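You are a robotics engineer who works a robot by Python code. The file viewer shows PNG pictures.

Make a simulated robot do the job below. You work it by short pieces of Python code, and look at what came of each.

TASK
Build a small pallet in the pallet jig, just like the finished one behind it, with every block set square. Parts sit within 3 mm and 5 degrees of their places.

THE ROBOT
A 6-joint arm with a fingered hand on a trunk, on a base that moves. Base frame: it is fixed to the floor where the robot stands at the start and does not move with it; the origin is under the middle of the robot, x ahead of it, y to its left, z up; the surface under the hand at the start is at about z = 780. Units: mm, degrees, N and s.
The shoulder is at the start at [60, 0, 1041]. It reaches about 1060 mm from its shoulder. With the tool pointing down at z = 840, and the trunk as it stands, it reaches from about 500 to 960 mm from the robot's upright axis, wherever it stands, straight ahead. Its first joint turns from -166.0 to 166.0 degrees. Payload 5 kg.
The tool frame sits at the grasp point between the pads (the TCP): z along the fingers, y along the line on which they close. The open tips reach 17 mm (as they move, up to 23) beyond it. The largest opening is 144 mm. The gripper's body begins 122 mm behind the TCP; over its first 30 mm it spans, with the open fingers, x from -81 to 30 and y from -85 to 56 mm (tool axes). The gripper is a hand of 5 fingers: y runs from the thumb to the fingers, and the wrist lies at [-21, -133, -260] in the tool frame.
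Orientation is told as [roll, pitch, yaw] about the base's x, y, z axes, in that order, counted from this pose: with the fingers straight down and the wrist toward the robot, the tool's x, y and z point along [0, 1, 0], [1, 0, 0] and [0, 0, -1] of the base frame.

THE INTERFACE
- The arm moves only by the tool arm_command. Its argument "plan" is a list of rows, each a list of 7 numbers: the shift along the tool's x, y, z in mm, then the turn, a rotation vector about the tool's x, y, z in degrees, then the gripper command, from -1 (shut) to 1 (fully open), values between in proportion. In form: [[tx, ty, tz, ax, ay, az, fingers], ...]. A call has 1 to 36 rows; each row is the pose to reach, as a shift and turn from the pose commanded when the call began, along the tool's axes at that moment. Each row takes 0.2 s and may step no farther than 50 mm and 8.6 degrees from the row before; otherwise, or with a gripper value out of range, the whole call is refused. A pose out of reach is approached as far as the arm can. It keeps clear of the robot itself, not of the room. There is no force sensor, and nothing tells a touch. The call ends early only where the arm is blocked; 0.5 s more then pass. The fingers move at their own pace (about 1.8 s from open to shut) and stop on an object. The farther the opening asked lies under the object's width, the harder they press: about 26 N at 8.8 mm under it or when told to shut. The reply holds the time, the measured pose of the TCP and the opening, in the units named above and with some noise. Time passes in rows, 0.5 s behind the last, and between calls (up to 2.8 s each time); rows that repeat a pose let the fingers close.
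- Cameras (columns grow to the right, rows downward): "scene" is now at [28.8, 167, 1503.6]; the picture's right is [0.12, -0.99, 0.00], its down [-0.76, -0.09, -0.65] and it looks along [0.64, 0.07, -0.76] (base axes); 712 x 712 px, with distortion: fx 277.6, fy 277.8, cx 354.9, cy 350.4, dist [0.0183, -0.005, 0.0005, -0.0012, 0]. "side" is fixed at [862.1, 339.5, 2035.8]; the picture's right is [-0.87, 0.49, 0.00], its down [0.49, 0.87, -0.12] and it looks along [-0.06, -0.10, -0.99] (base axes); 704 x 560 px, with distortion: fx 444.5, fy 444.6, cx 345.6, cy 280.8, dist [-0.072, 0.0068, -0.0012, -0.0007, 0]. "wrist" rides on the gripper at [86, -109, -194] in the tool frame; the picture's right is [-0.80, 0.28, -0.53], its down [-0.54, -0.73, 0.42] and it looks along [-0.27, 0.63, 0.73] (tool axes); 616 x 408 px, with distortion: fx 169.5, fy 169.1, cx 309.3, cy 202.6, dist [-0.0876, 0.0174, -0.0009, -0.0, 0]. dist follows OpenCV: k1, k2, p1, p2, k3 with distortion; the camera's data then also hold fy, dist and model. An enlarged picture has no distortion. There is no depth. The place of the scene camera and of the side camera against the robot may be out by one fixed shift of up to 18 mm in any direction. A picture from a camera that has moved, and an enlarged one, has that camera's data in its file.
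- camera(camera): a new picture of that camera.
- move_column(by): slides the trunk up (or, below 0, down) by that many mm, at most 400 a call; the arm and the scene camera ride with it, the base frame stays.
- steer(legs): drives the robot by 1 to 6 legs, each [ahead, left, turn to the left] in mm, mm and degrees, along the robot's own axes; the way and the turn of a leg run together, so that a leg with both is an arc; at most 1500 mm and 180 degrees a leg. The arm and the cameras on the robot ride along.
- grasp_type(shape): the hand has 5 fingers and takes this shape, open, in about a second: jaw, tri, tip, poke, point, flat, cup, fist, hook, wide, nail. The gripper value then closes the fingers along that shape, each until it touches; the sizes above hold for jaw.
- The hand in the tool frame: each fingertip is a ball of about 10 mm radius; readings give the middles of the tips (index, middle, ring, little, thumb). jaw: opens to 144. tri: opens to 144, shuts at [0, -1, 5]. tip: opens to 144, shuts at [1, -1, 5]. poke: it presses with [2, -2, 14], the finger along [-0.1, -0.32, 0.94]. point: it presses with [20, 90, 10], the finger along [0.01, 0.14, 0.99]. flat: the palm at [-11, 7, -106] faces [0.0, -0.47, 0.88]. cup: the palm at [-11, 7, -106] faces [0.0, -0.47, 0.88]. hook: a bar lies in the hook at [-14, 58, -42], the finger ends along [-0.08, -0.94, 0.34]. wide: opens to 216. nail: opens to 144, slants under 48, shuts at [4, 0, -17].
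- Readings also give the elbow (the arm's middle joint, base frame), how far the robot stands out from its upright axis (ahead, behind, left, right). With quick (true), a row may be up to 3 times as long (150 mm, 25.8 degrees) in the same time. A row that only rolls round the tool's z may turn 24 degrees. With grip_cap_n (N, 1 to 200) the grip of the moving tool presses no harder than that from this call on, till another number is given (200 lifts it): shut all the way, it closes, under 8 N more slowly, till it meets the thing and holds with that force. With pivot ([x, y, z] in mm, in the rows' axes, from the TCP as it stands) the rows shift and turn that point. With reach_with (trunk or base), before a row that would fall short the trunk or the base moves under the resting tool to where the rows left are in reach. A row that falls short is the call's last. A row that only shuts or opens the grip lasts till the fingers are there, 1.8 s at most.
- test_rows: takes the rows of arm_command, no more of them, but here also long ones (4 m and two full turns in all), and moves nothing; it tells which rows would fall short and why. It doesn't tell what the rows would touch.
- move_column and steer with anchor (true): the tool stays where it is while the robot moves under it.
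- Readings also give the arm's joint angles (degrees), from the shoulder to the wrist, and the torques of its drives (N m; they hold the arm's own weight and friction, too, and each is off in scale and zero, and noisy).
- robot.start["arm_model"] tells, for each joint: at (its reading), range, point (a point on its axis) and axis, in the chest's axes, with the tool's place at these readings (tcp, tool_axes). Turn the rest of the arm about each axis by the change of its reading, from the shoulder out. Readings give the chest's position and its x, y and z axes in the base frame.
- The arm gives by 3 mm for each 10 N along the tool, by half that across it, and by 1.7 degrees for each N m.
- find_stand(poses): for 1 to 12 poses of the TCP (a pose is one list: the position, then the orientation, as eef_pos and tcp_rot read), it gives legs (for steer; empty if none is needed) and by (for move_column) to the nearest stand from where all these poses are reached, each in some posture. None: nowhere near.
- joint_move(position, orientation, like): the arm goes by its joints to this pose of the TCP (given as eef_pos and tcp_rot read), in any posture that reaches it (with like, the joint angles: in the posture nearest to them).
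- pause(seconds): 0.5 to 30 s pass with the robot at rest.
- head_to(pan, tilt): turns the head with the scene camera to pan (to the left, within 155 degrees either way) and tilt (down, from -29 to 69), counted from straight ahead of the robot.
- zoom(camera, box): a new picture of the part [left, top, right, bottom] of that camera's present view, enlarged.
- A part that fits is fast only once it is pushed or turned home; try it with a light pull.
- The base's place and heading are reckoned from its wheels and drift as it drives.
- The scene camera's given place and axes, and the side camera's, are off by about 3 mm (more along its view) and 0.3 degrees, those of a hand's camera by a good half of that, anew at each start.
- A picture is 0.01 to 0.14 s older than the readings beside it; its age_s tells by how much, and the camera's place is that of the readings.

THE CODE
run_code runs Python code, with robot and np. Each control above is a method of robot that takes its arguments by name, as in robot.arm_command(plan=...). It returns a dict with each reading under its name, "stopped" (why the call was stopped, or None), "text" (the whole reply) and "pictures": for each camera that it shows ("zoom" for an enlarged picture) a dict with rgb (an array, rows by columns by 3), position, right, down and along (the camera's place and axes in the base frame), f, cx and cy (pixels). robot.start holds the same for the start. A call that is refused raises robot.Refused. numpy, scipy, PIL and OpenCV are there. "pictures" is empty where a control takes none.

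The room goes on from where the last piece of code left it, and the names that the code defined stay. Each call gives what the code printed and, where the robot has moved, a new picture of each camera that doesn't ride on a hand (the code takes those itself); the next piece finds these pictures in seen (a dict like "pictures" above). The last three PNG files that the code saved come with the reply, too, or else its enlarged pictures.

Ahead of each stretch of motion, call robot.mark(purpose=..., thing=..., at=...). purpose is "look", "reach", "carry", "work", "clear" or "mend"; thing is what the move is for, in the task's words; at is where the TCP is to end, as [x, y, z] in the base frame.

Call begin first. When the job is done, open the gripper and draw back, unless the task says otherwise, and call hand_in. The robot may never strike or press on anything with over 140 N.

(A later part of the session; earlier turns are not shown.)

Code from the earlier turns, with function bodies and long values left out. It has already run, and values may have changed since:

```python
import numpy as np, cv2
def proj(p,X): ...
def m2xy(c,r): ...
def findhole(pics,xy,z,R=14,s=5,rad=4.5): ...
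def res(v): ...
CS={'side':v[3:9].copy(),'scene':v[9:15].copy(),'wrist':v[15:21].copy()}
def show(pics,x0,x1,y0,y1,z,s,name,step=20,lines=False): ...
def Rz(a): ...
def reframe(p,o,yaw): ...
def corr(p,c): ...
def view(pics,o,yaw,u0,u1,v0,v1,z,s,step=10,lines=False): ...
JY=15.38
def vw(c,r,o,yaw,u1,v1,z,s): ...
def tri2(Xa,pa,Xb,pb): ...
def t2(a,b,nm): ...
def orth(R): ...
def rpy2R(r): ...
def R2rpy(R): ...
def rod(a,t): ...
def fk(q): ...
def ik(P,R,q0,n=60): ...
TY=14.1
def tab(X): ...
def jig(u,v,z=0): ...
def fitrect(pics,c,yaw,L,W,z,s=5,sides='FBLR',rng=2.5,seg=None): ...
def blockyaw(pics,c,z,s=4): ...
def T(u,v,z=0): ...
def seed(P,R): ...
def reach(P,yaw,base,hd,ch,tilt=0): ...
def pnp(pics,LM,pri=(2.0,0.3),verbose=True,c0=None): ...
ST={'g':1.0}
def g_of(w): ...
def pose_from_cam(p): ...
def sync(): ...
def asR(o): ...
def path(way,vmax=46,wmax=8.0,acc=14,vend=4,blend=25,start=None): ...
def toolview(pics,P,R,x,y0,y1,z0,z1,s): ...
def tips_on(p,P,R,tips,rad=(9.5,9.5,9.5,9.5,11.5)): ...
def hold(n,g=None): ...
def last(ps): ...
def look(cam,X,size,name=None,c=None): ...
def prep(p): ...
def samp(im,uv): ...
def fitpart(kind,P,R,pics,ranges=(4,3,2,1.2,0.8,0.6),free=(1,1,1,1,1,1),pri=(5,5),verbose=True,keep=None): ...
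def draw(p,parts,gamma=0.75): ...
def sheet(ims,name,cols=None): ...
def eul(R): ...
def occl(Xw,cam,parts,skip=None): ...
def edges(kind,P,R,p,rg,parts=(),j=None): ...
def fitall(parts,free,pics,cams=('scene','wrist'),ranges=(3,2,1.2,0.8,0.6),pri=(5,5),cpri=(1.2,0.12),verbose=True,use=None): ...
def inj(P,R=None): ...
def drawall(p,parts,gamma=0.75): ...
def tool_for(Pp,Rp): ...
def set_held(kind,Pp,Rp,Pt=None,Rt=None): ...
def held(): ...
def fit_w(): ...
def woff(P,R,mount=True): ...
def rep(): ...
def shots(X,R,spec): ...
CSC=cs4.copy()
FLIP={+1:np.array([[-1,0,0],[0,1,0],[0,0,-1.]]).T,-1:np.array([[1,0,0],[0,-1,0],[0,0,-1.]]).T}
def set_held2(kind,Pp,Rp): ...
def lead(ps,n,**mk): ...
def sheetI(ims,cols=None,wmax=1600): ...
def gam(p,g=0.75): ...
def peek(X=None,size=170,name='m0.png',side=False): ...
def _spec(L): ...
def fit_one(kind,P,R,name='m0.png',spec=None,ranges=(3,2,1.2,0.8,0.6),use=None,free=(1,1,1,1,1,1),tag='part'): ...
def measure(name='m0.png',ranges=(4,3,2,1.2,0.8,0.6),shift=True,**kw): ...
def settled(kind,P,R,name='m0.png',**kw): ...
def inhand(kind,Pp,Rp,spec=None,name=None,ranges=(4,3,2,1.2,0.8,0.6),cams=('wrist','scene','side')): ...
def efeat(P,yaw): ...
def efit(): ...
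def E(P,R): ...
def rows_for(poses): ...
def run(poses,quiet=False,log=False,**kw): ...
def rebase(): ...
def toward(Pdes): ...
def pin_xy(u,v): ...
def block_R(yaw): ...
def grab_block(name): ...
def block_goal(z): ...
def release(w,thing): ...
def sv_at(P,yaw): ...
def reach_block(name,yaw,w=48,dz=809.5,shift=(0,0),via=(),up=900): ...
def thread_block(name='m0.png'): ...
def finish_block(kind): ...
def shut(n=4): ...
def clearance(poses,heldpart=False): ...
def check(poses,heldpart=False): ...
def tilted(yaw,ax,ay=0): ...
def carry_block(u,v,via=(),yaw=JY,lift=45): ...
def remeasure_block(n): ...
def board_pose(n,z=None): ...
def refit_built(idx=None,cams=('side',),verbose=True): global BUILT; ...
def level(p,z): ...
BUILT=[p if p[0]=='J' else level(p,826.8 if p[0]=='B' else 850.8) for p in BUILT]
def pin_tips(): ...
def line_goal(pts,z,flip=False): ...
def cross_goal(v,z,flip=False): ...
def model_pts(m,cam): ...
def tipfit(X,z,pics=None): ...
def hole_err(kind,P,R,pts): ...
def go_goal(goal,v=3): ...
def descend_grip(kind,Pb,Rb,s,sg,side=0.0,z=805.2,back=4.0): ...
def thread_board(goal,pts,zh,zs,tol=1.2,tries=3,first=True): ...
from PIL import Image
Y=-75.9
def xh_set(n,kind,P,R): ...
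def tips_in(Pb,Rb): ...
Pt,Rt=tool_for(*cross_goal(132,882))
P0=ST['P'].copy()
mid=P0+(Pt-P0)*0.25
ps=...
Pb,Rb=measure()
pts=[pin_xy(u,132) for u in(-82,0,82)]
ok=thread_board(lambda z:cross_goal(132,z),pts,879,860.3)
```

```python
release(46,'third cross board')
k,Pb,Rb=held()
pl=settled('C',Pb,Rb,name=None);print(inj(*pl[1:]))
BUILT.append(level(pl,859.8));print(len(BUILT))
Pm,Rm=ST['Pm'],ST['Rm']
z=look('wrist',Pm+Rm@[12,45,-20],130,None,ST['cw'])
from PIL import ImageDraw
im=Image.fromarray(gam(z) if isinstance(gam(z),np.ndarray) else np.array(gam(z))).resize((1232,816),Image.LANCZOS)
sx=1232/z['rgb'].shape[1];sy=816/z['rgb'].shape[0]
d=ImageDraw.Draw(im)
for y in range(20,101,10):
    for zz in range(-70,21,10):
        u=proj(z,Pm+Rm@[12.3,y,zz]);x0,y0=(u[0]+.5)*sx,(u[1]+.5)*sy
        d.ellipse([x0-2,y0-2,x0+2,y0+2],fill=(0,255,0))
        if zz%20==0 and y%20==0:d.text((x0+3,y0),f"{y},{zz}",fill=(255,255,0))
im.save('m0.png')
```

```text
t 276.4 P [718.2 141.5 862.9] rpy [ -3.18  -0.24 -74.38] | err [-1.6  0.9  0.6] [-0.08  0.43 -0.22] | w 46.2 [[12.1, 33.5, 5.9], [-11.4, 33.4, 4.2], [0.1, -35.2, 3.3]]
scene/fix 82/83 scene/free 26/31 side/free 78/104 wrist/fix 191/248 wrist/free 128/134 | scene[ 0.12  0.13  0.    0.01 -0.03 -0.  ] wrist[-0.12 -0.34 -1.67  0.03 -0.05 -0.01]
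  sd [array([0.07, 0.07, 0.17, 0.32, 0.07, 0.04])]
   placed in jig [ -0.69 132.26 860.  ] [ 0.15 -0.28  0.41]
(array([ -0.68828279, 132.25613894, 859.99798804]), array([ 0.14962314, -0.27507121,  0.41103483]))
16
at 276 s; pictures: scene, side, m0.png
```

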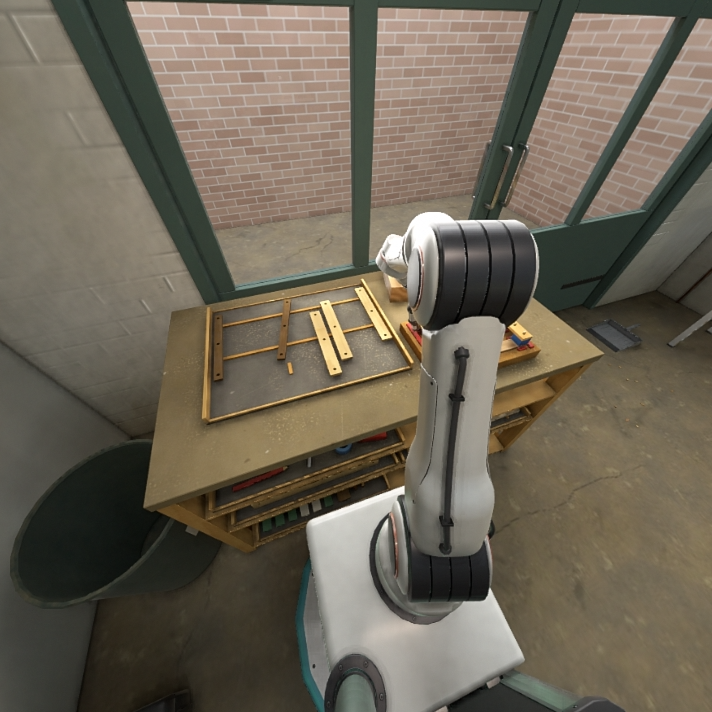

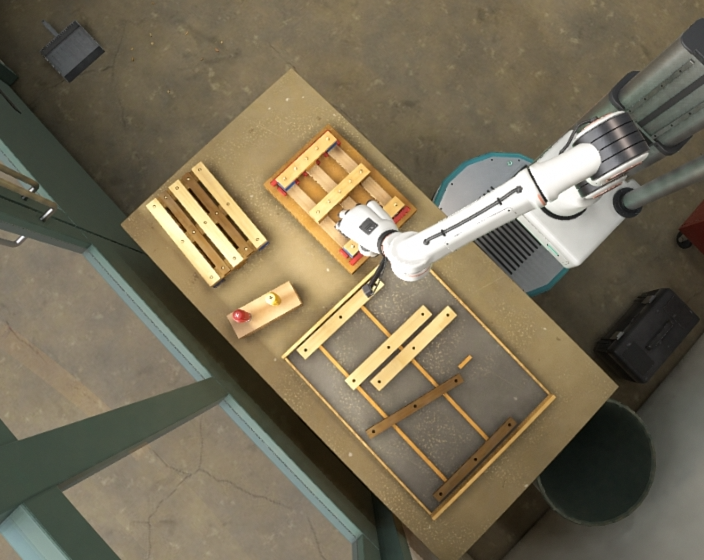

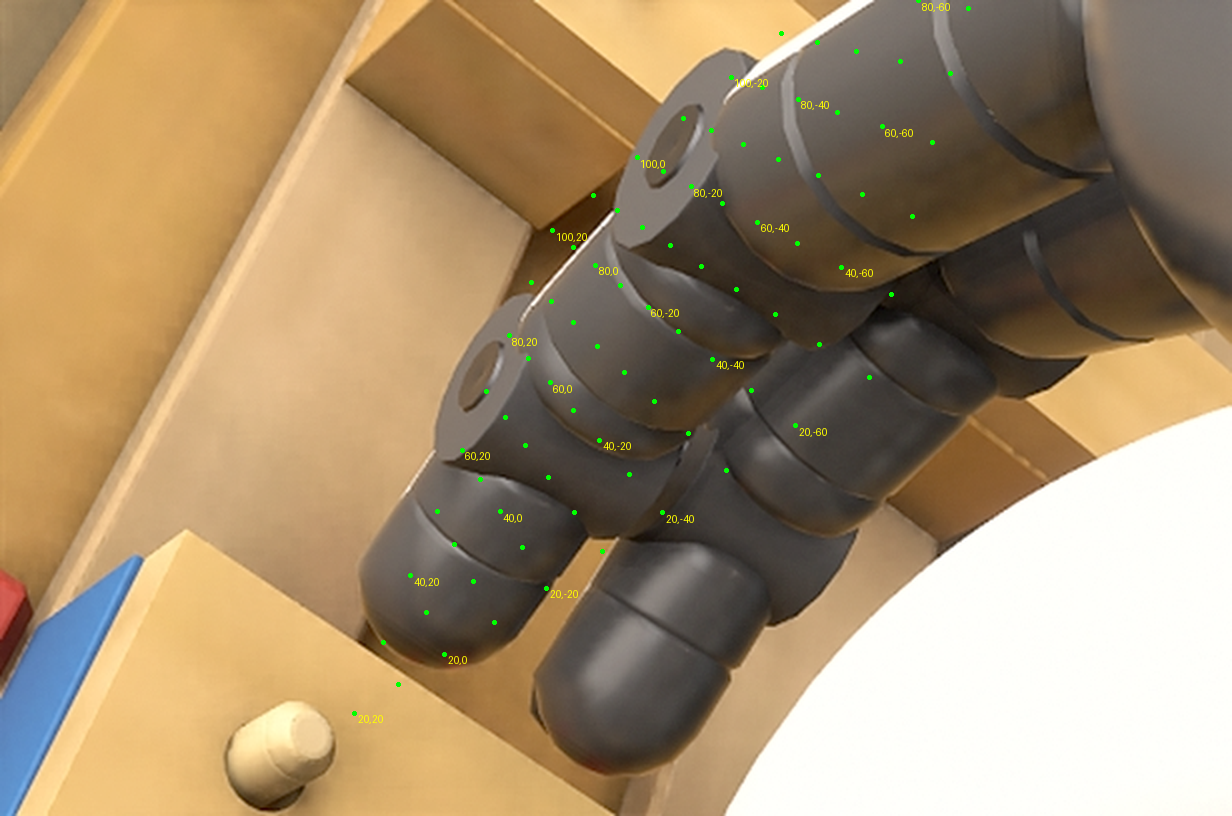

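```python
def bp_tool(z,px,xplane):
    u=np.array(px)/[sx,sy]-0.5
    d=z['along']+z['right']*(u[0]-z['cx'])/z['f']+z['down']*(u[1]-z['cy'])/z['f']
    o=Rm.T@(z['position']-Pm);d=Rm.T@d;t=(xplane-o[0])/d[0];return o+t*d
for xp in(23,25,27):
    print(xp,[bp_tool(z,p,xp).round(1) for p in[(481,376),(673,146),(436,455),(527,295),(615,240),(735,48)]])
# look at the wall and L3's near end
p=look('side',T(770,75,805),200,None,CS['side']);q=look('scene',T(770,75,805),220,None,CSC)
sheetI([gam(p),gam(q)],wmax=1400).save('m0.png')
```

```text
23 [array([23. , 48.7, -7.4]), array([ 23. ,  65.2, -36.9]), array([23. , 39. , -3.5]), array([ 23. ,  59. , -11.4]), array([ 23. ,  54.8, -30.9]), array([ 23. ,  76. , -43.7])]
25 [array([ 25. ,  43.7, -13.3]), array([ 25. ,  59.7, -41.9]), array([25. , 34.3, -9.6]), array([ 25. ,  53.7, -17.2]), array([ 25. ,  49.6, -36.1]), array([ 25. ,  70.2, -48.5])]
27 [array([ 27. ,  38.8, -19.3]), array([ 27. ,  54.2, -46.9]), array([ 27. ,  29.7, -15.7]), array([ 27. ,  48.4, -23. ]), array([ 27. ,  44.4, -41.3]), array([ 27. ,  64.3, -53.2])]
at 276 s; pictures: m0.png
```

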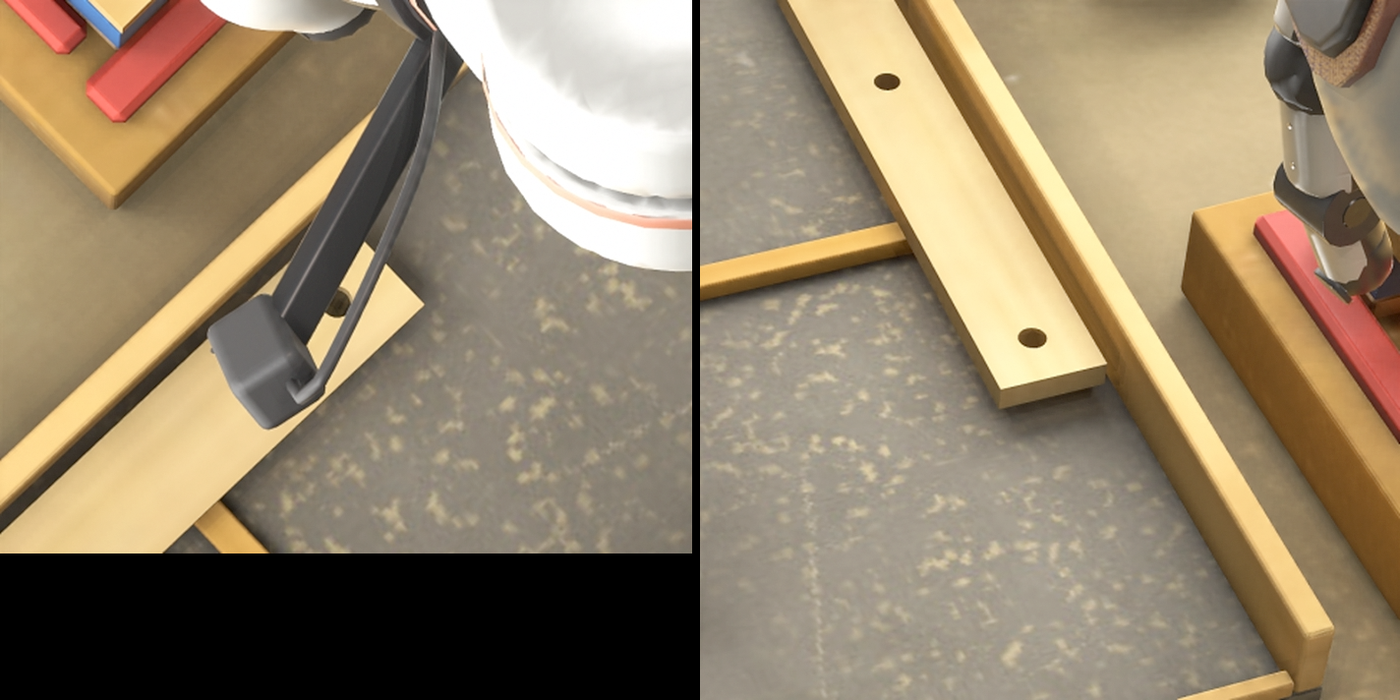

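```python
A=T(732.7,115.5,809)
P0=ST['P'].copy()
ps=path([(np.r_[P0[:2],902],None,None,22),(T(731,120,895),Y,None),(T(732,116.5,830),None,None,18),(A,None,None,6)],vmax=42,wmax=7.5,acc=12,blend=16,vend=3)
assert check(ps)
print([ (tab(p[0]).round().tolist(),round(p[0][2])) for p in ps])
robot.mark(purpose='reach',thing='light deck board at the right tray wall',at=list(map(float,A)))
run(ps)
peek(T(755,80,803),150,'m0.png',side=True)
pc=refit_built()
```

```text
clear 188 rows 15 min sv 107 max dq 4.1 err 0.0 q [  1.  23. 108. -64.  68.  98.]
[([732.0, -39.0], 874), ([732.0, -38.0], 894), ([732.0, -16.0], 901), ([732.0, 19.0], 899), ([732.0, 58.0], 898), ([731.0, 89.0], 896), ([731.0, 112.0], 894), ([731.0, 119.0], 879), ([732.0, 118.0], 862), ([732.0, 117.0], 844), ([732.0, 117.0], 832), ([732.0, 116.0], 826), ([732.0, 116.0], 820), ([733.0, 116.0], 814), ([733.0, 115.0], 809)]
t 279.9 P [681.5 291.2 809.8] rpy [ -0.22  -0.2  -76.39] | err [-1.   0.7  0.8] [-0.25  0.17 -0.49] | w 45.8 [[12.1, 33.5, 5.9], [-11.5, 31.1, 4.6], [0.1, -35.2, 3.3]]
side/free 1596/1852 | 
1 B [ 81.92   2.03 826.8 ] -0.08 | 2 B [ -0.01   1.45 826.8 ] -0.01 | 3 K [  81.33 -131.44  850.8 ] 0.44 | 4 K [ 82.28 132.8  850.8 ] 1.09 | 5 N [ 81.25   0.4  850.8 ] 0.2 | 6 B [-81.99   1.13 826.8 ] 0.06 | 7 N [  -0.03 -130.68  850.8 ] 0.55 | 8 N [  0.43   1.22 850.8 ] 0.68 | 9 N [  0.95 132.7  850.8 ] 0.71 | 10 N [-82.7    0.57 850.8 ] 0.93 | 11 K [ -82.12 -131.84  850.8 ] 0.41 | 12 K [-82.34 132.01 850.8 ] 0.54 | 13 C [  -0.33 -131.13  859.8 ] -0.07 | 14 C [  0.31   0.31 859.8 ] -0.21 | 15 C [  0.52 132.4  859.8 ] 0.29 |
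at 280 s; pictures: scene, side, m0.png
```

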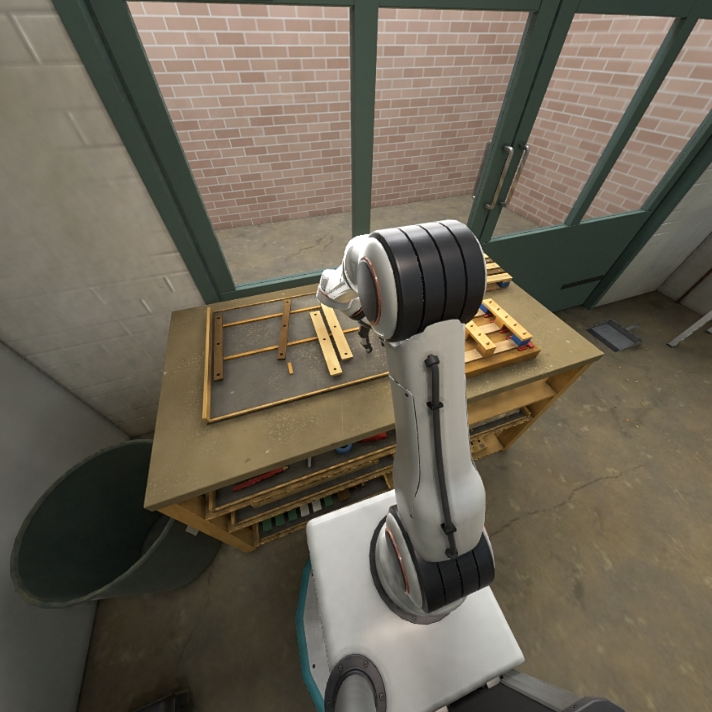

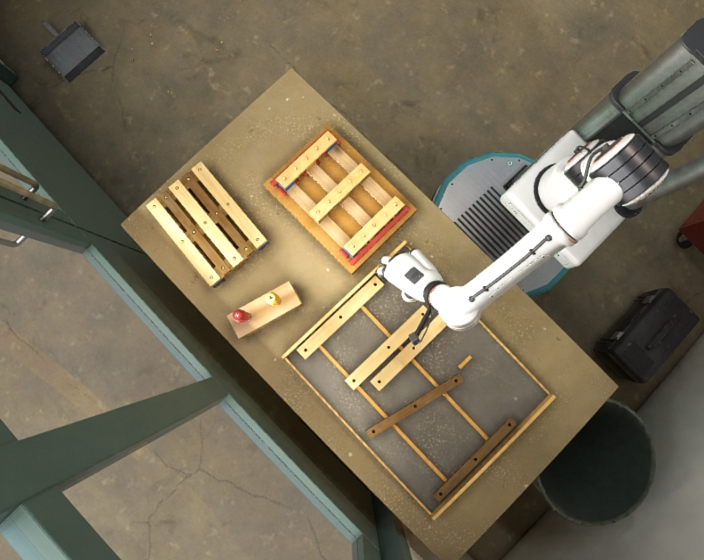

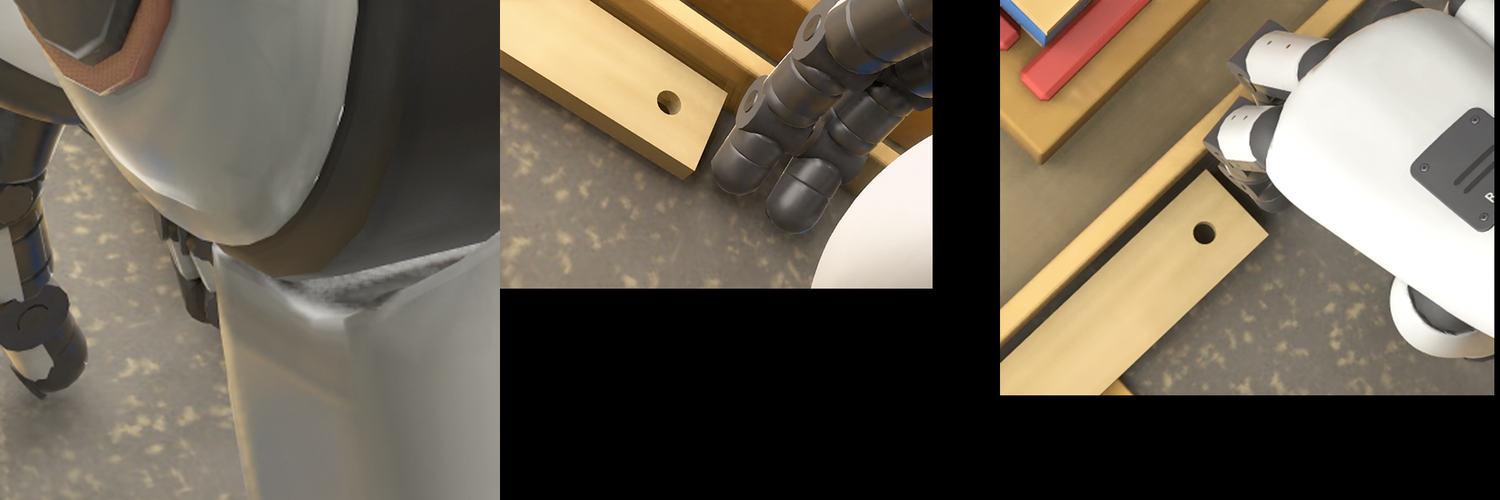

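```python
robot.mark(purpose='work',thing='light deck board (swung off the tray wall)',at=list(map(float,T(772,179,807.5))))
ps=path([(T(739.5,115.5,807.5),None,None,3.5),(T(751.5,143.5,807.5),None,None,6)],blend=1,vend=3)
assert check(ps);run(ps)
def holes_now(guess,z=805.2,R=14):
    o=[]
    for g in guess:
        X=T(g[0],g[1],z);p=[look('side',X,130,None,CS['side'])];h=findhole(p,X[:2],z,R=R);print('  hole',tab(h['X']).round(1),'rms %.2f'%h['rms']);o.append(h)
    return o
hs=holes_now([(790,102),(922,87),(1054,75)])
peek(T(770,105,803),150,'m0.png',side=True)
```

```text
clear 205 rows 8 min sv 112 max dq 0.9 err 0.0 q [ -2.  26. 104. -63.  71.  98.]
t 282.0 P [693.5 322.1 808.4] rpy [ -0.21  -0.17 -76.3 ] | err [-0.4 -0.2  0.9] [-0.21  0.16 -0.4 ] | w 46.8 [[12.1, 33.5, 5.9], [-11.8, 33.3, 4.7], [0.1, -35.2, 3.3]]
  hole [791.2  94.6] rms 1.38
  hole [921.7  82.8] rms 0.02
  hole [1053.3   74.8] rms 0.03
at 282 s; pictures: scene, side, m0.png
```

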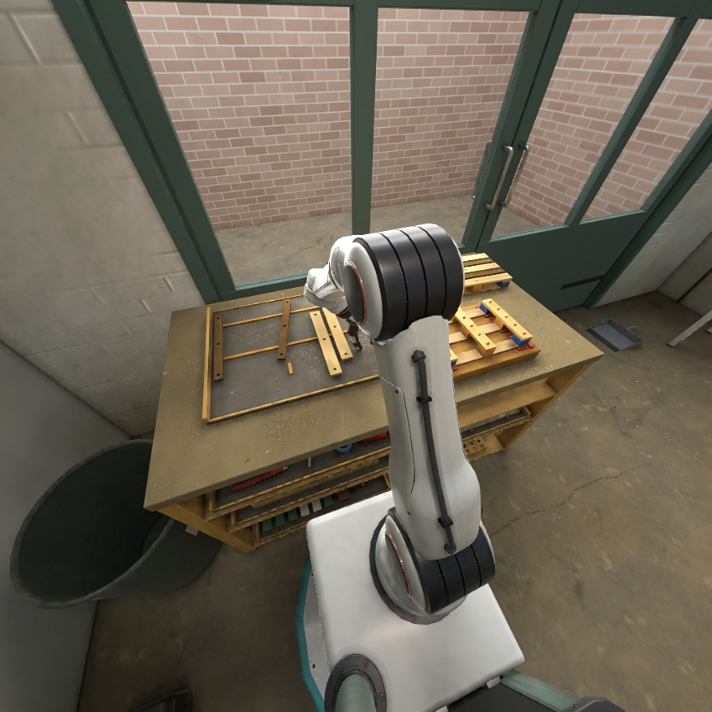

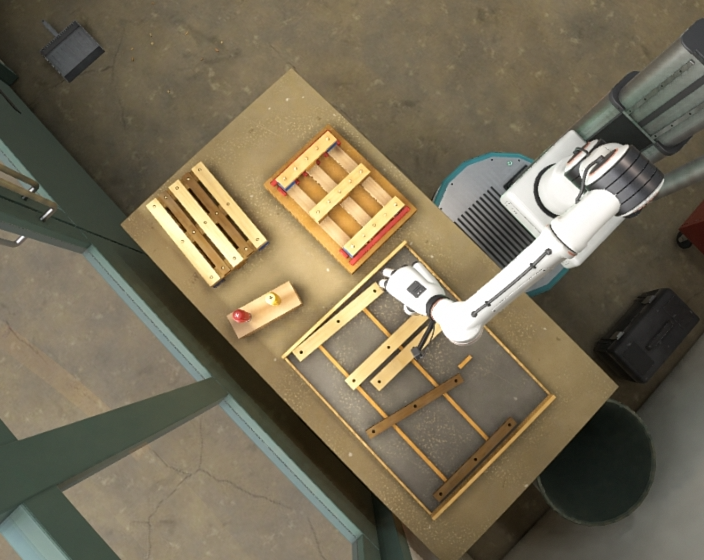

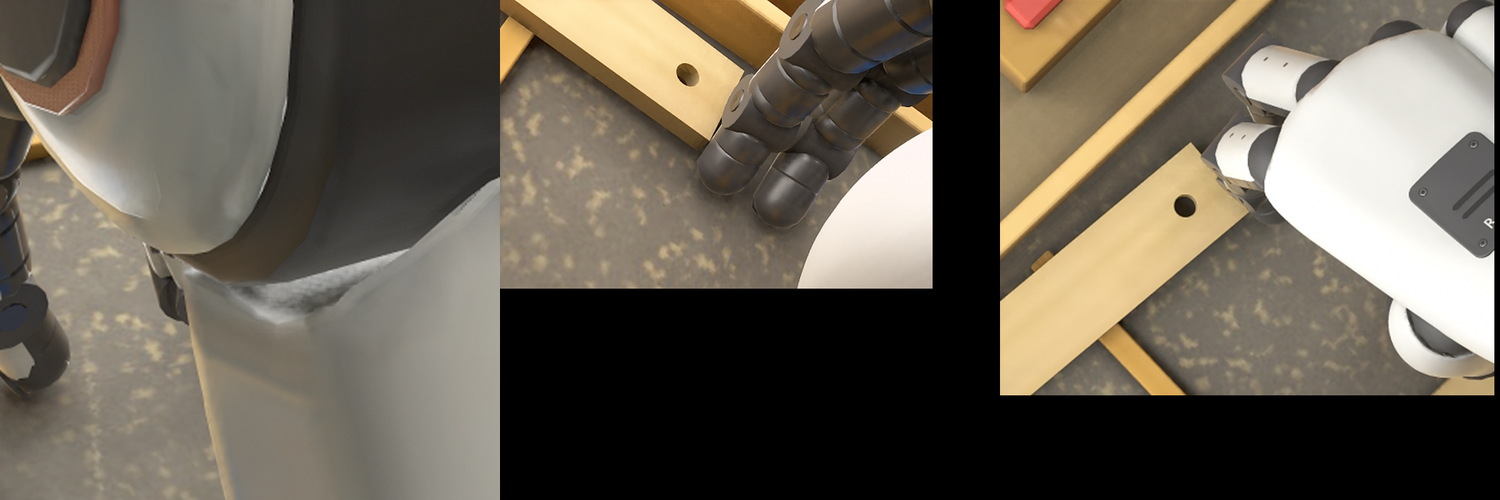

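```python
ps=path([(T(747.5,141,807.5),None,None,4),(T(746.5,115.5,807.5),None,None,10),(T(751,115,807.5),None,None,3),(T(762,136,807.5),None,None,4.5)],blend=1.5,vend=3)
assert check(ps);run(ps)
hs=holes_now([(932,88),(1064,75)])
def pose2(hm,hf):
    d=hf['X']-hm['X'];return hm['X'].copy(),Rz(np.degrees(np.arctan2(d[1],d[0])))
PL,RL=pose2(*hs);print(eul(RL)[2]-TY,'near corners',tab(PL+RL@[-150,-18,0]),tab(PL+RL@[-150,18,0]),'far',tab(PL+RL@[150,-18,0]))
tips_in(PL,RL)
peek(T(780,105,803),150,'m0.png',side=True)
```

```text
clear 194 rows 11 min sv 110 max dq 1.1 err 0.0 q [ -1.  27. 102. -63.  71.  97.]
t 284.6 P [705.  316.9 807.4] rpy [ -0.27  -0.09 -76.37] | err [-0.9 -0.6 -0.1] [-0.15  0.24 -0.47] | w 45.9 [[12.1, 33.5, 5.9], [-11.6, 33.2, 6.0], [0.1, -35.2, 3.3]]
  hole [933.2  86.4] rms 0.02
  hole [1064.5   75.2] rms 0.03
-4.863836185856206 near corners [782.16420517  81.20280039] [785.21657444 117.07316479] far [1081.08390846   55.7663898 ]
0 [772.8 102. ] 801.5 in board [-161.1    1.9   -3.7]
1 [749.1 102.5] 801.6 in board [-184.8    0.4   -3.6]
4 [761.4 170.8] 804.1 in board [-178.3   69.5   -1.1]
at 285 s; pictures: scene, side, m0.png
```

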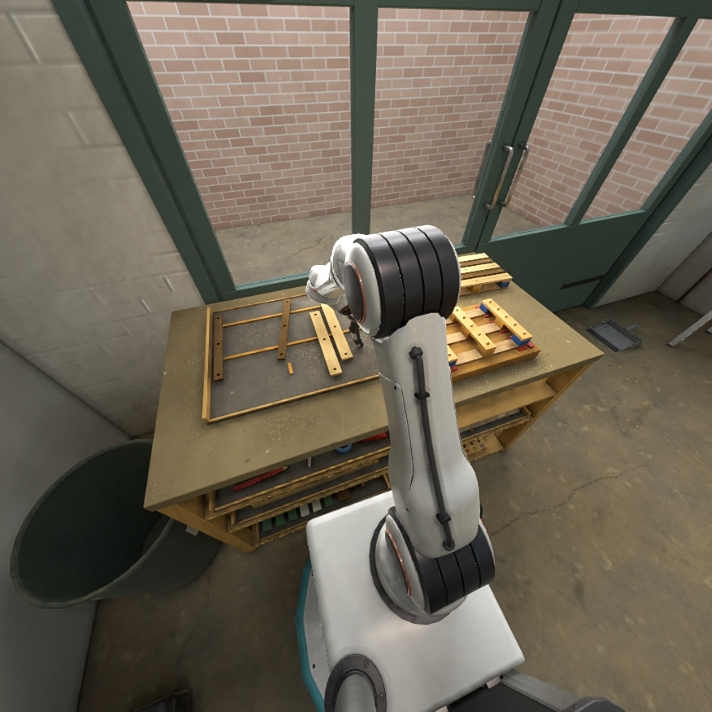

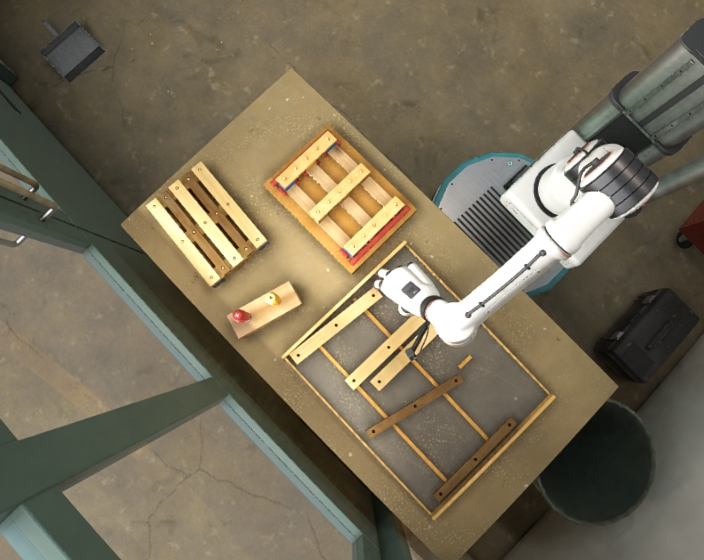

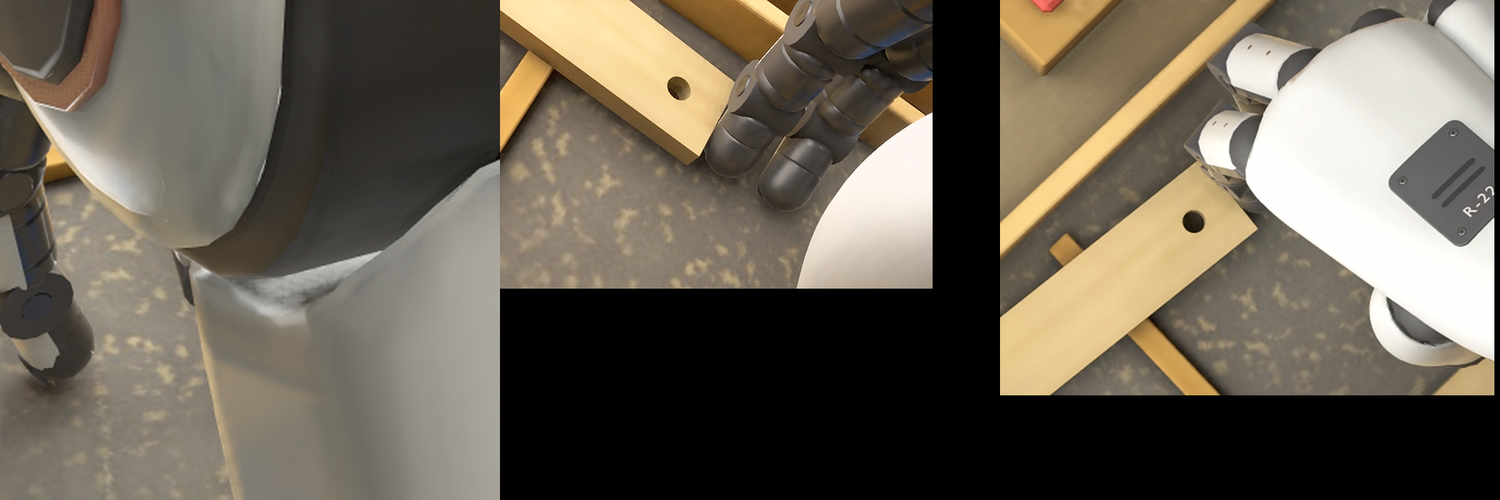

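```python
ps=path([(T(759,134,809),None,None,4),(T(757.5,109,815),None,None,9),(T(763,108.3,815),None,None,4),(T(778,108.3,815),None,None,4),(T(780,115,812),None,None,4),(T(789.5,146,809),None,None,7)],blend=1.5,vend=3)
assert check(ps);run(ps)
hs=holes_now([(939,108),(1067,77.5)])
PL,RL=pose2(*hs);print(eul(RL)[2]-TY,'near corners',tab(PL+RL@[-150,-18,0]),tab(PL+RL@[-150,18,0]),'far',tab(PL+RL@[150,-18,0]))
tips_in(PL,RL)
peek(T(810,135,803),190,'m0.png',side=True)
```

```text
clear 168 rows 16 min sv 106 max dq 0.9 err 0.0 q [ -2.  31.  96. -63.  74.  94.]
t 288.7 P [729.7 333.9 809.7] rpy [ -0.21  -0.   -76.1 ] | err [-0.5 -0.1  0.7] [-0.05  0.2  -0.2 ] | w 46.3 [[12.1, 33.5, 5.9], [-11.6, 33.2, 6.0], [0.1, -35.2, 3.3]]
  hole [941.9 109.3] rms 0.02
  hole [1069.8   77.6] rms 0.04
-13.92807670919487 near corners [791.98087264 127.94212292] [800.64620565 162.88367417] far [1083.16046639   55.73101448]
0 [801.  112.5] 803.7 in board [-137.5  -30.8   -1.5]
1 [777.3 112.9] 803.7 in board [-160.6  -36.2   -1.5]
4 [789.2 181.2] 806.4 in board [-165.5   33.1    1.2]
at 289 s; pictures: scene, side, m0.png
```

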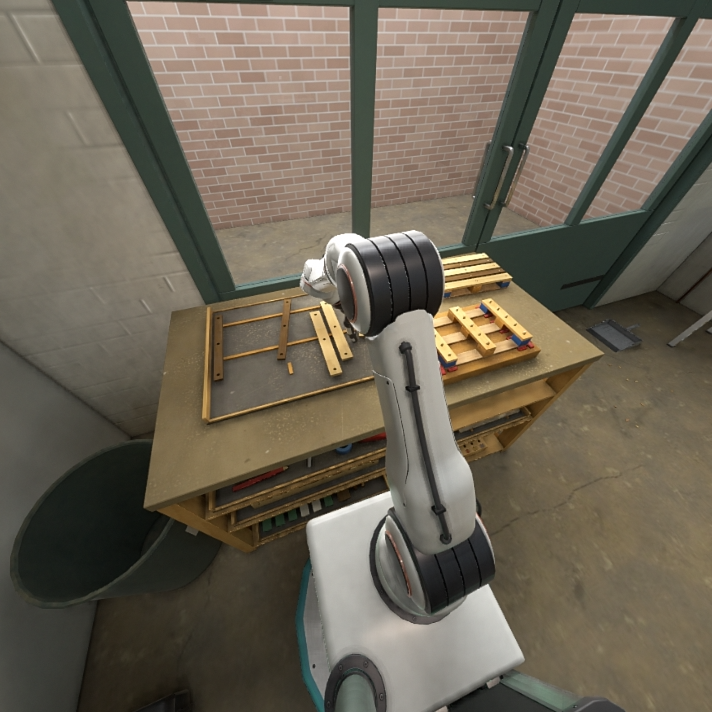

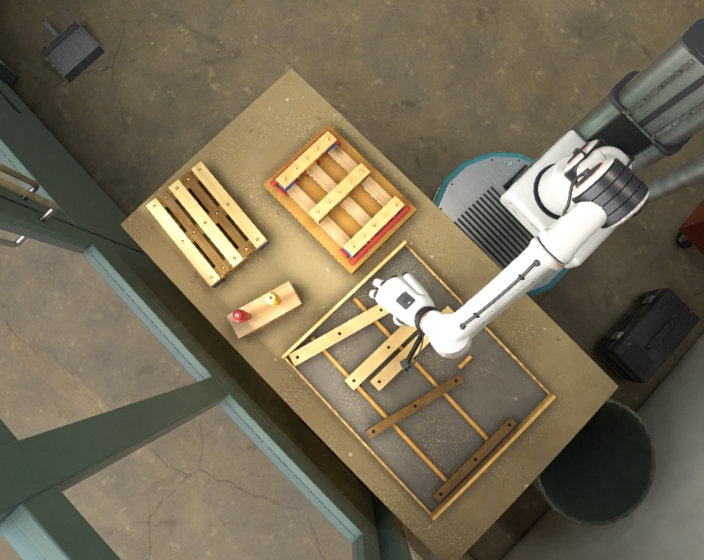

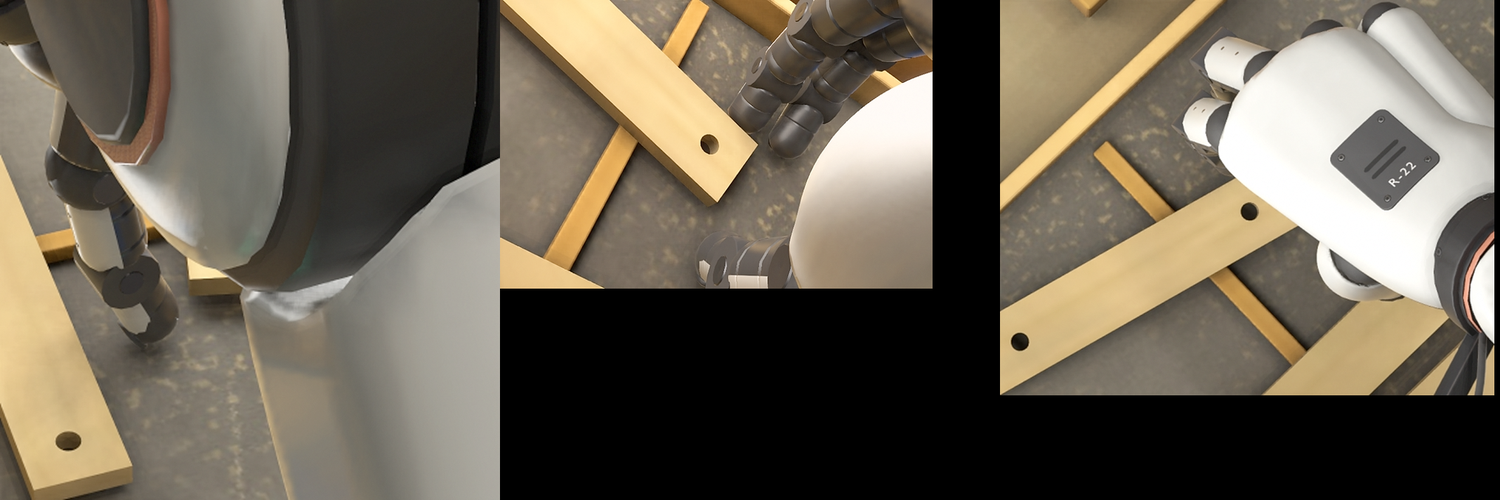

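```python
xh_set('L3','L',PL,RL)
Rg=RL@FLIP[-1];G=PL+RL@[-39,0.3,0];G[2]=805.2
print(R2rpy(Rg),tab(G),sv_at(G,Rg))
robot.mark(purpose='reach',thing='first light deck board',at=list(map(float,G)))
ps=path([(ST['P']+[0,0,18]+Rz(TY)@[2,-2,0],None,None,10),(np.r_[G[:2],829],Rg,g_of(46),25),(np.r_[G[:2],819],None,None,5)],blend=7,vend=3,wmax=7.5)
assert check(ps);run(ps)
PL2,RL2=inhand('L',PL,RL,name='m0.png',cams=('wrist','side'),ranges=(3,2,1.2,0.8,0.6));print(tab(PL2),PL2[2],eul(RL2),ST['C']['wrist']);tips_in(PL2,RL2)
```

```text
[  0.           0.         -89.82807671] [904.12219994 118.98596802] (62, array([  0.,  56.,  54., -67.,  99.,  82.]))
clear 82 rows 10 min sv 60 max dq 8.9 err 0.0 q [  0.  55.  53. -67. 101.  80.]
t 291.0 P [848.6 335.  816.7] rpy [ -0.15  -0.06 -89.95] | err [ 0.7 -0.7 -2.3] [-0.06  0.15 -0.12] | w 46.3 [[12.1, 33.5, 5.9], [-11.6, 33.2, 6.0], [0.1, -35.2, 3.3]]
wrist/free 147/147 side/free 160/182 | wrist[-1.34  0.57 -0.2   0.02  0.04 -0.01]
  sd [array([0.04, 0.03, 0.35, 0.3 , 0.08, 0.02])]
  in tool [38.53 -0.37 12.86] rot [ 0.27 -0.18  0.11]
[942.03753123 109.16475257] 803.6951178366028 [ 0.20352734 -0.033056    0.15700344] [-1.3438996   0.56825847 -0.19865967  0.01690389  0.0380397  -0.00515181]
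0 [908.2  82.7] 810.8 in board [-26.5 -33.8   7.2]
1 [885.3  88.8] 810.7 in board [-50.2 -33.4   7.2]
4 [913.2 152.3] 813.3 in board [-38.3  34.9   9.5]
at 291 s; pictures: scene, side, m0.png
```

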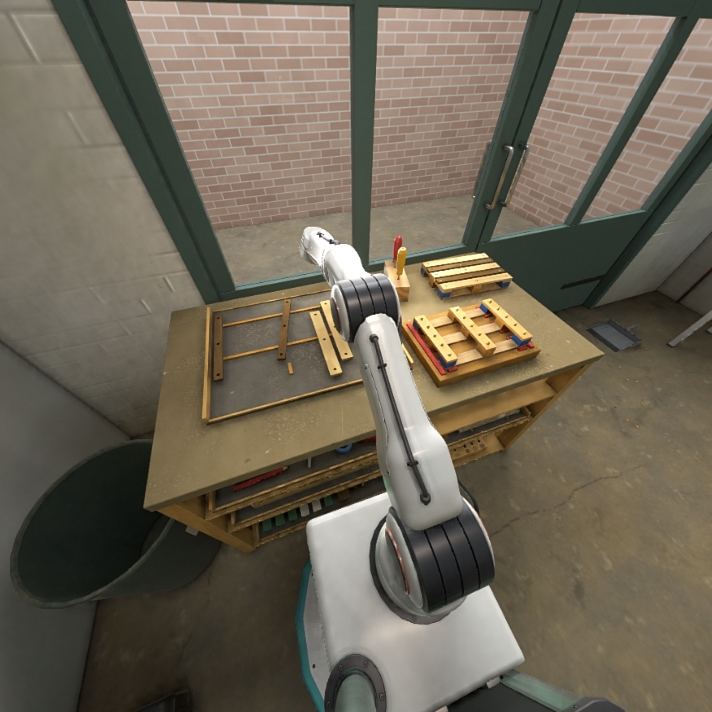

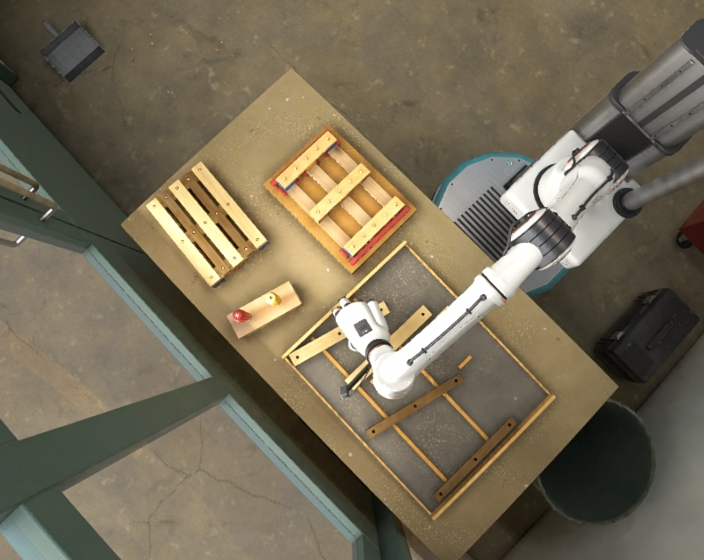

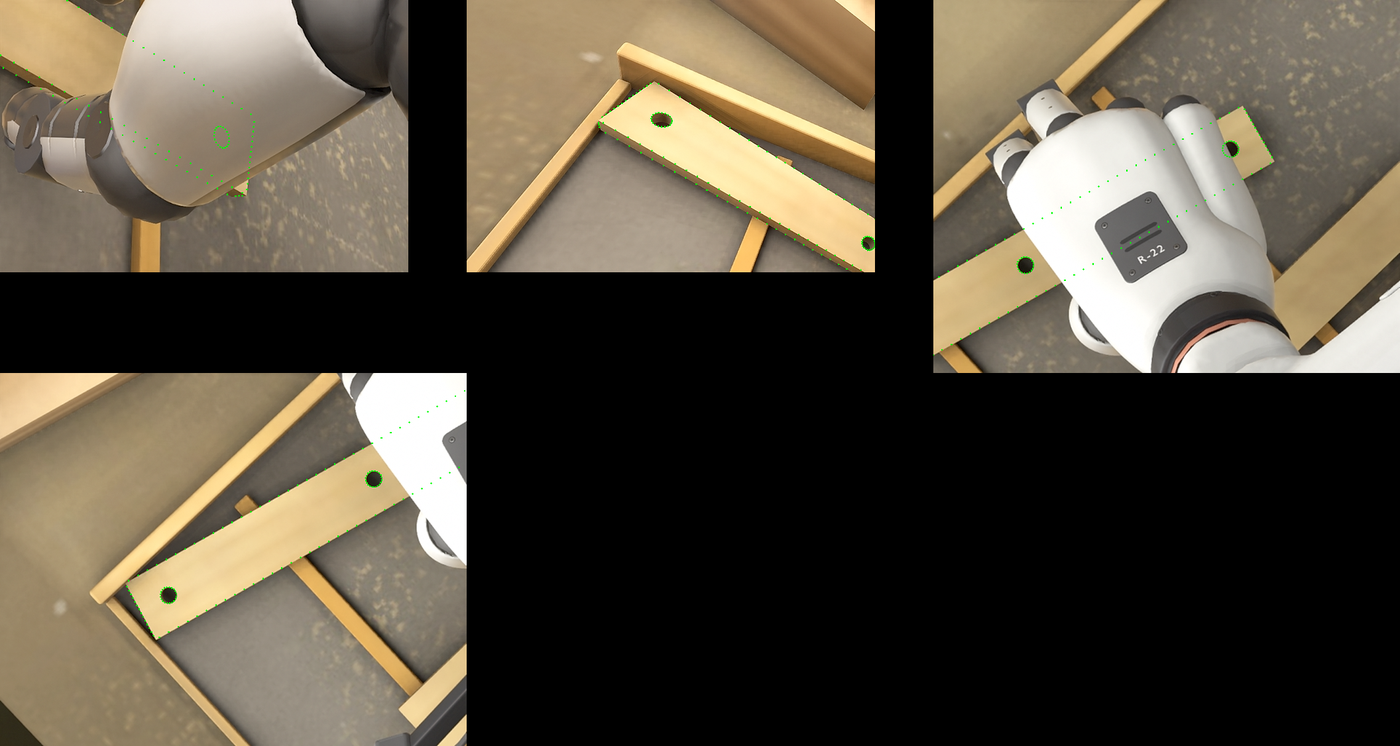

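```python
ps=path([(ST['P']+[0,0,-9],None,None,5),(ST['P']+[0,0,-12.8],None,None,3)],blend=1,vend=2);run(ps)
print(ST['r']['joint torques'])
PL3,RL3=inhand('L',PL2,RL2,name=None,cams=('wrist','side'),ranges=(3,2,1.2,0.8,0.6));tips_in(PL3,RL3)
top=(ST['Rm'].T@(PL3-ST['Pm']))[2];print('top at',top)
if top<2.5:
    shut()
    PL3,RL3=inhand('L',PL3,RL3,name='m0.png',cams=('wrist','side'),ranges=(4,3,2,1.2,0.8,0.6));tips_in(PL3,RL3)
    set_held2('L',PL3,RL3)
def deck_goal(u,z,flip=False): return line_goal([pin_xy(u,v) for v in(-132,0,132)],z,flip)
Pt,Rt=tool_for(*deck_goal(82,882));print(inj(Pt),R2rpy(Rt),sv_at(Pt,Rt))
```

```text
t 292.0 P [847.4 334.8 807. ] rpy [ -0.14  -0.15 -89.96] | err [-0.5 -0.9  0.8] [-0.15  0.14 -0.13] | w 46.6 [[12.1, 33.5, 5.9], [-11.6, 33.2, 6.0], [0.1, -35.2, 3.3]]
[-0.56, -37.37, 0.93, -13.78, -1.85, -0.14, 0.18]
wrist/free 144/147 side/free 157/185 | wrist[-0.76  0.89 -0.69  0.03  0.02 -0.02]
  sd [array([0.05, 0.03, 0.36, 0.3 , 0.08, 0.02])]
  in tool [39.56 -0.59  1.93] rot [ 0.3  -0.09  0.09]
0 [907.   82.8] 801.2 in board [-27.5 -34.1  -3.8]
1 [884.1  88.8] 801.1 in board [-51.2 -33.7  -3.8]
4 [912.1 152.4] 803.6 in board [-39.4  34.7  -1.5]
top at 1.927364272538549
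t 294.1 P [847.2 335.  806.8] rpy [ -0.16  -0.05 -89.96] | err [-0.7 -0.6  0.6] [-0.05  0.16 -0.13] | w 29.6 [[13.2, 24.7, 5.3], [-13.7, 24.2, 5.0], [-0.5, -26.9, 4.3]]
wrist/free 146/148 side/free 158/185 | wrist[-0.74  0.81 -0.91  0.03  0.02  0.01]
  sd [array([0.05, 0.03, 0.37, 0.3 , 0.07, 0.02])]
  in tool [39.81 -2.49  1.68] rot [ 0.39 -0.02 -0.75]
0 [910.1  91.4] 801.4 in board [-26.2 -27.6  -3.4]
1 [884.1  98.4] 801.8 in board [-53.2 -27.4  -3.1]
4 [909.4 144.7] 802.4 in board [-40.6  23.9  -2.8]
[ 84.87028507 -37.74699094 883.72061914] [ 0.12827908 -0.34215945 16.17937367] (86, array([ 49.,  38.,  72.,  22.,  59., -86.]))
at 294 s; pictures: scene, side, m0.png
```

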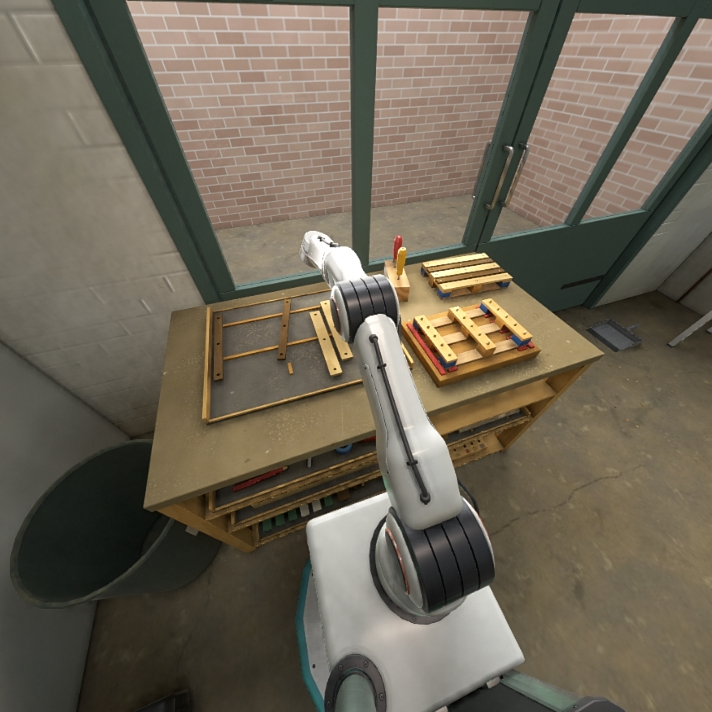

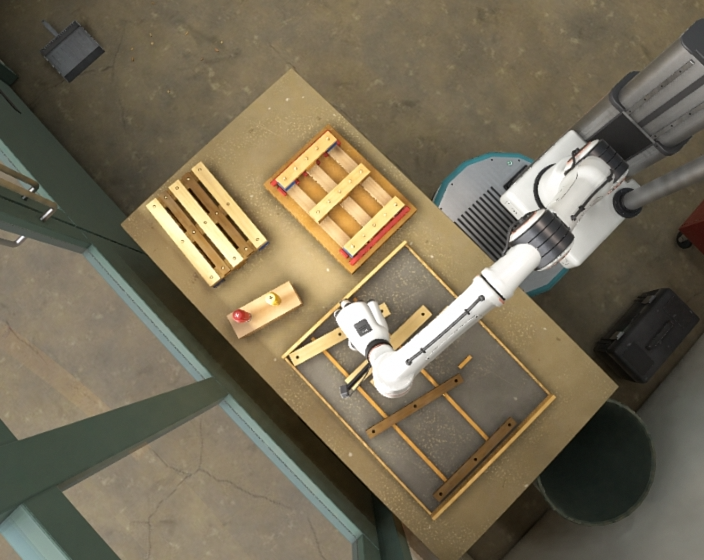

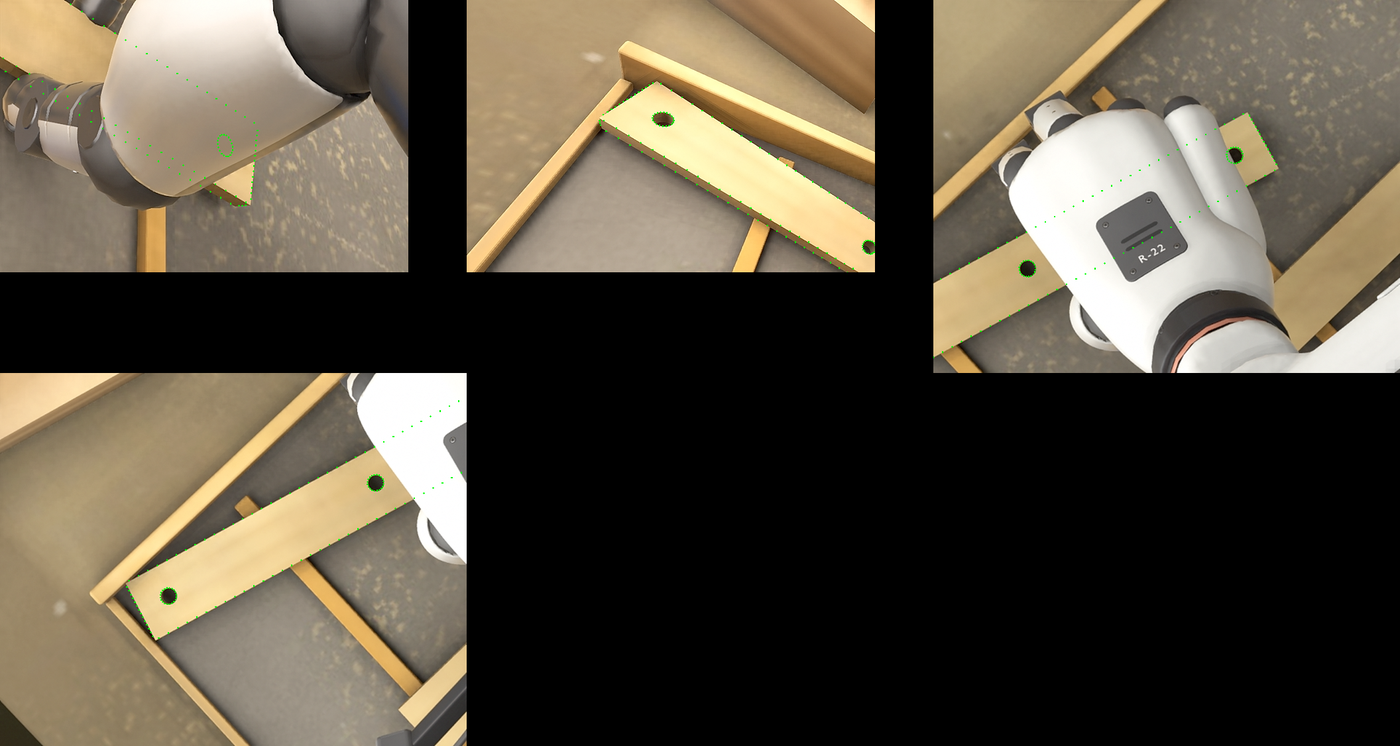

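```python
robot.mark(purpose='carry',thing='first light deck board',at=list(map(float,tool_for(*deck_goal(82,869.5))[0])))
P0=ST['P'].copy();R1=Rz(1.5)@ST['R']
ps=path([(P0+T(0,1.5,6),R1,None,3.5),(P0+T(-2,3,30),Rz(3)@ST['R'],None,10)],blend=1,vend=4);run(ps)
Pb,Rb=measure(shift=False);print(eul(Rb));tips_in(Pb,Rb)
```

```text
t 295.7 P [844.3 337.5 836. ] rpy [ -0.42  -0.04 -87.32] | err [-1.  -0.5 -0.2] [-0.06  0.42 -0.49] | w 29.6 [[13.2, 24.7, 5.3], [-13.7, 24.2, 5.0], [-0.5, -26.9, 4.3]]
side/free 186/186 wrist/free 146/148 | scene[0. 0. 0. 0. 0. 0.] wrist[-1.05  0.37 -1.    0.03  0.03  0.04]
  sd [array([0.04, 0.03, 0.33, 0.3 , 0.09, 0.02])]
   held in jig [268.11 279.1  833.87] [  0.36   0.53 -13.45]
[0.36027501 0.52912542 1.93385443]
0 [909.1  94.9] 830.6 in board [-26.  -27.1  -3.3]
1 [882.8 100.7] 831.1 in board [-52.9 -26.9  -3. ]
4 [905.9 148.2] 831.7 in board [-40.3  24.4  -2.7]
at 296 s; pictures: scene, side, m0.png
```

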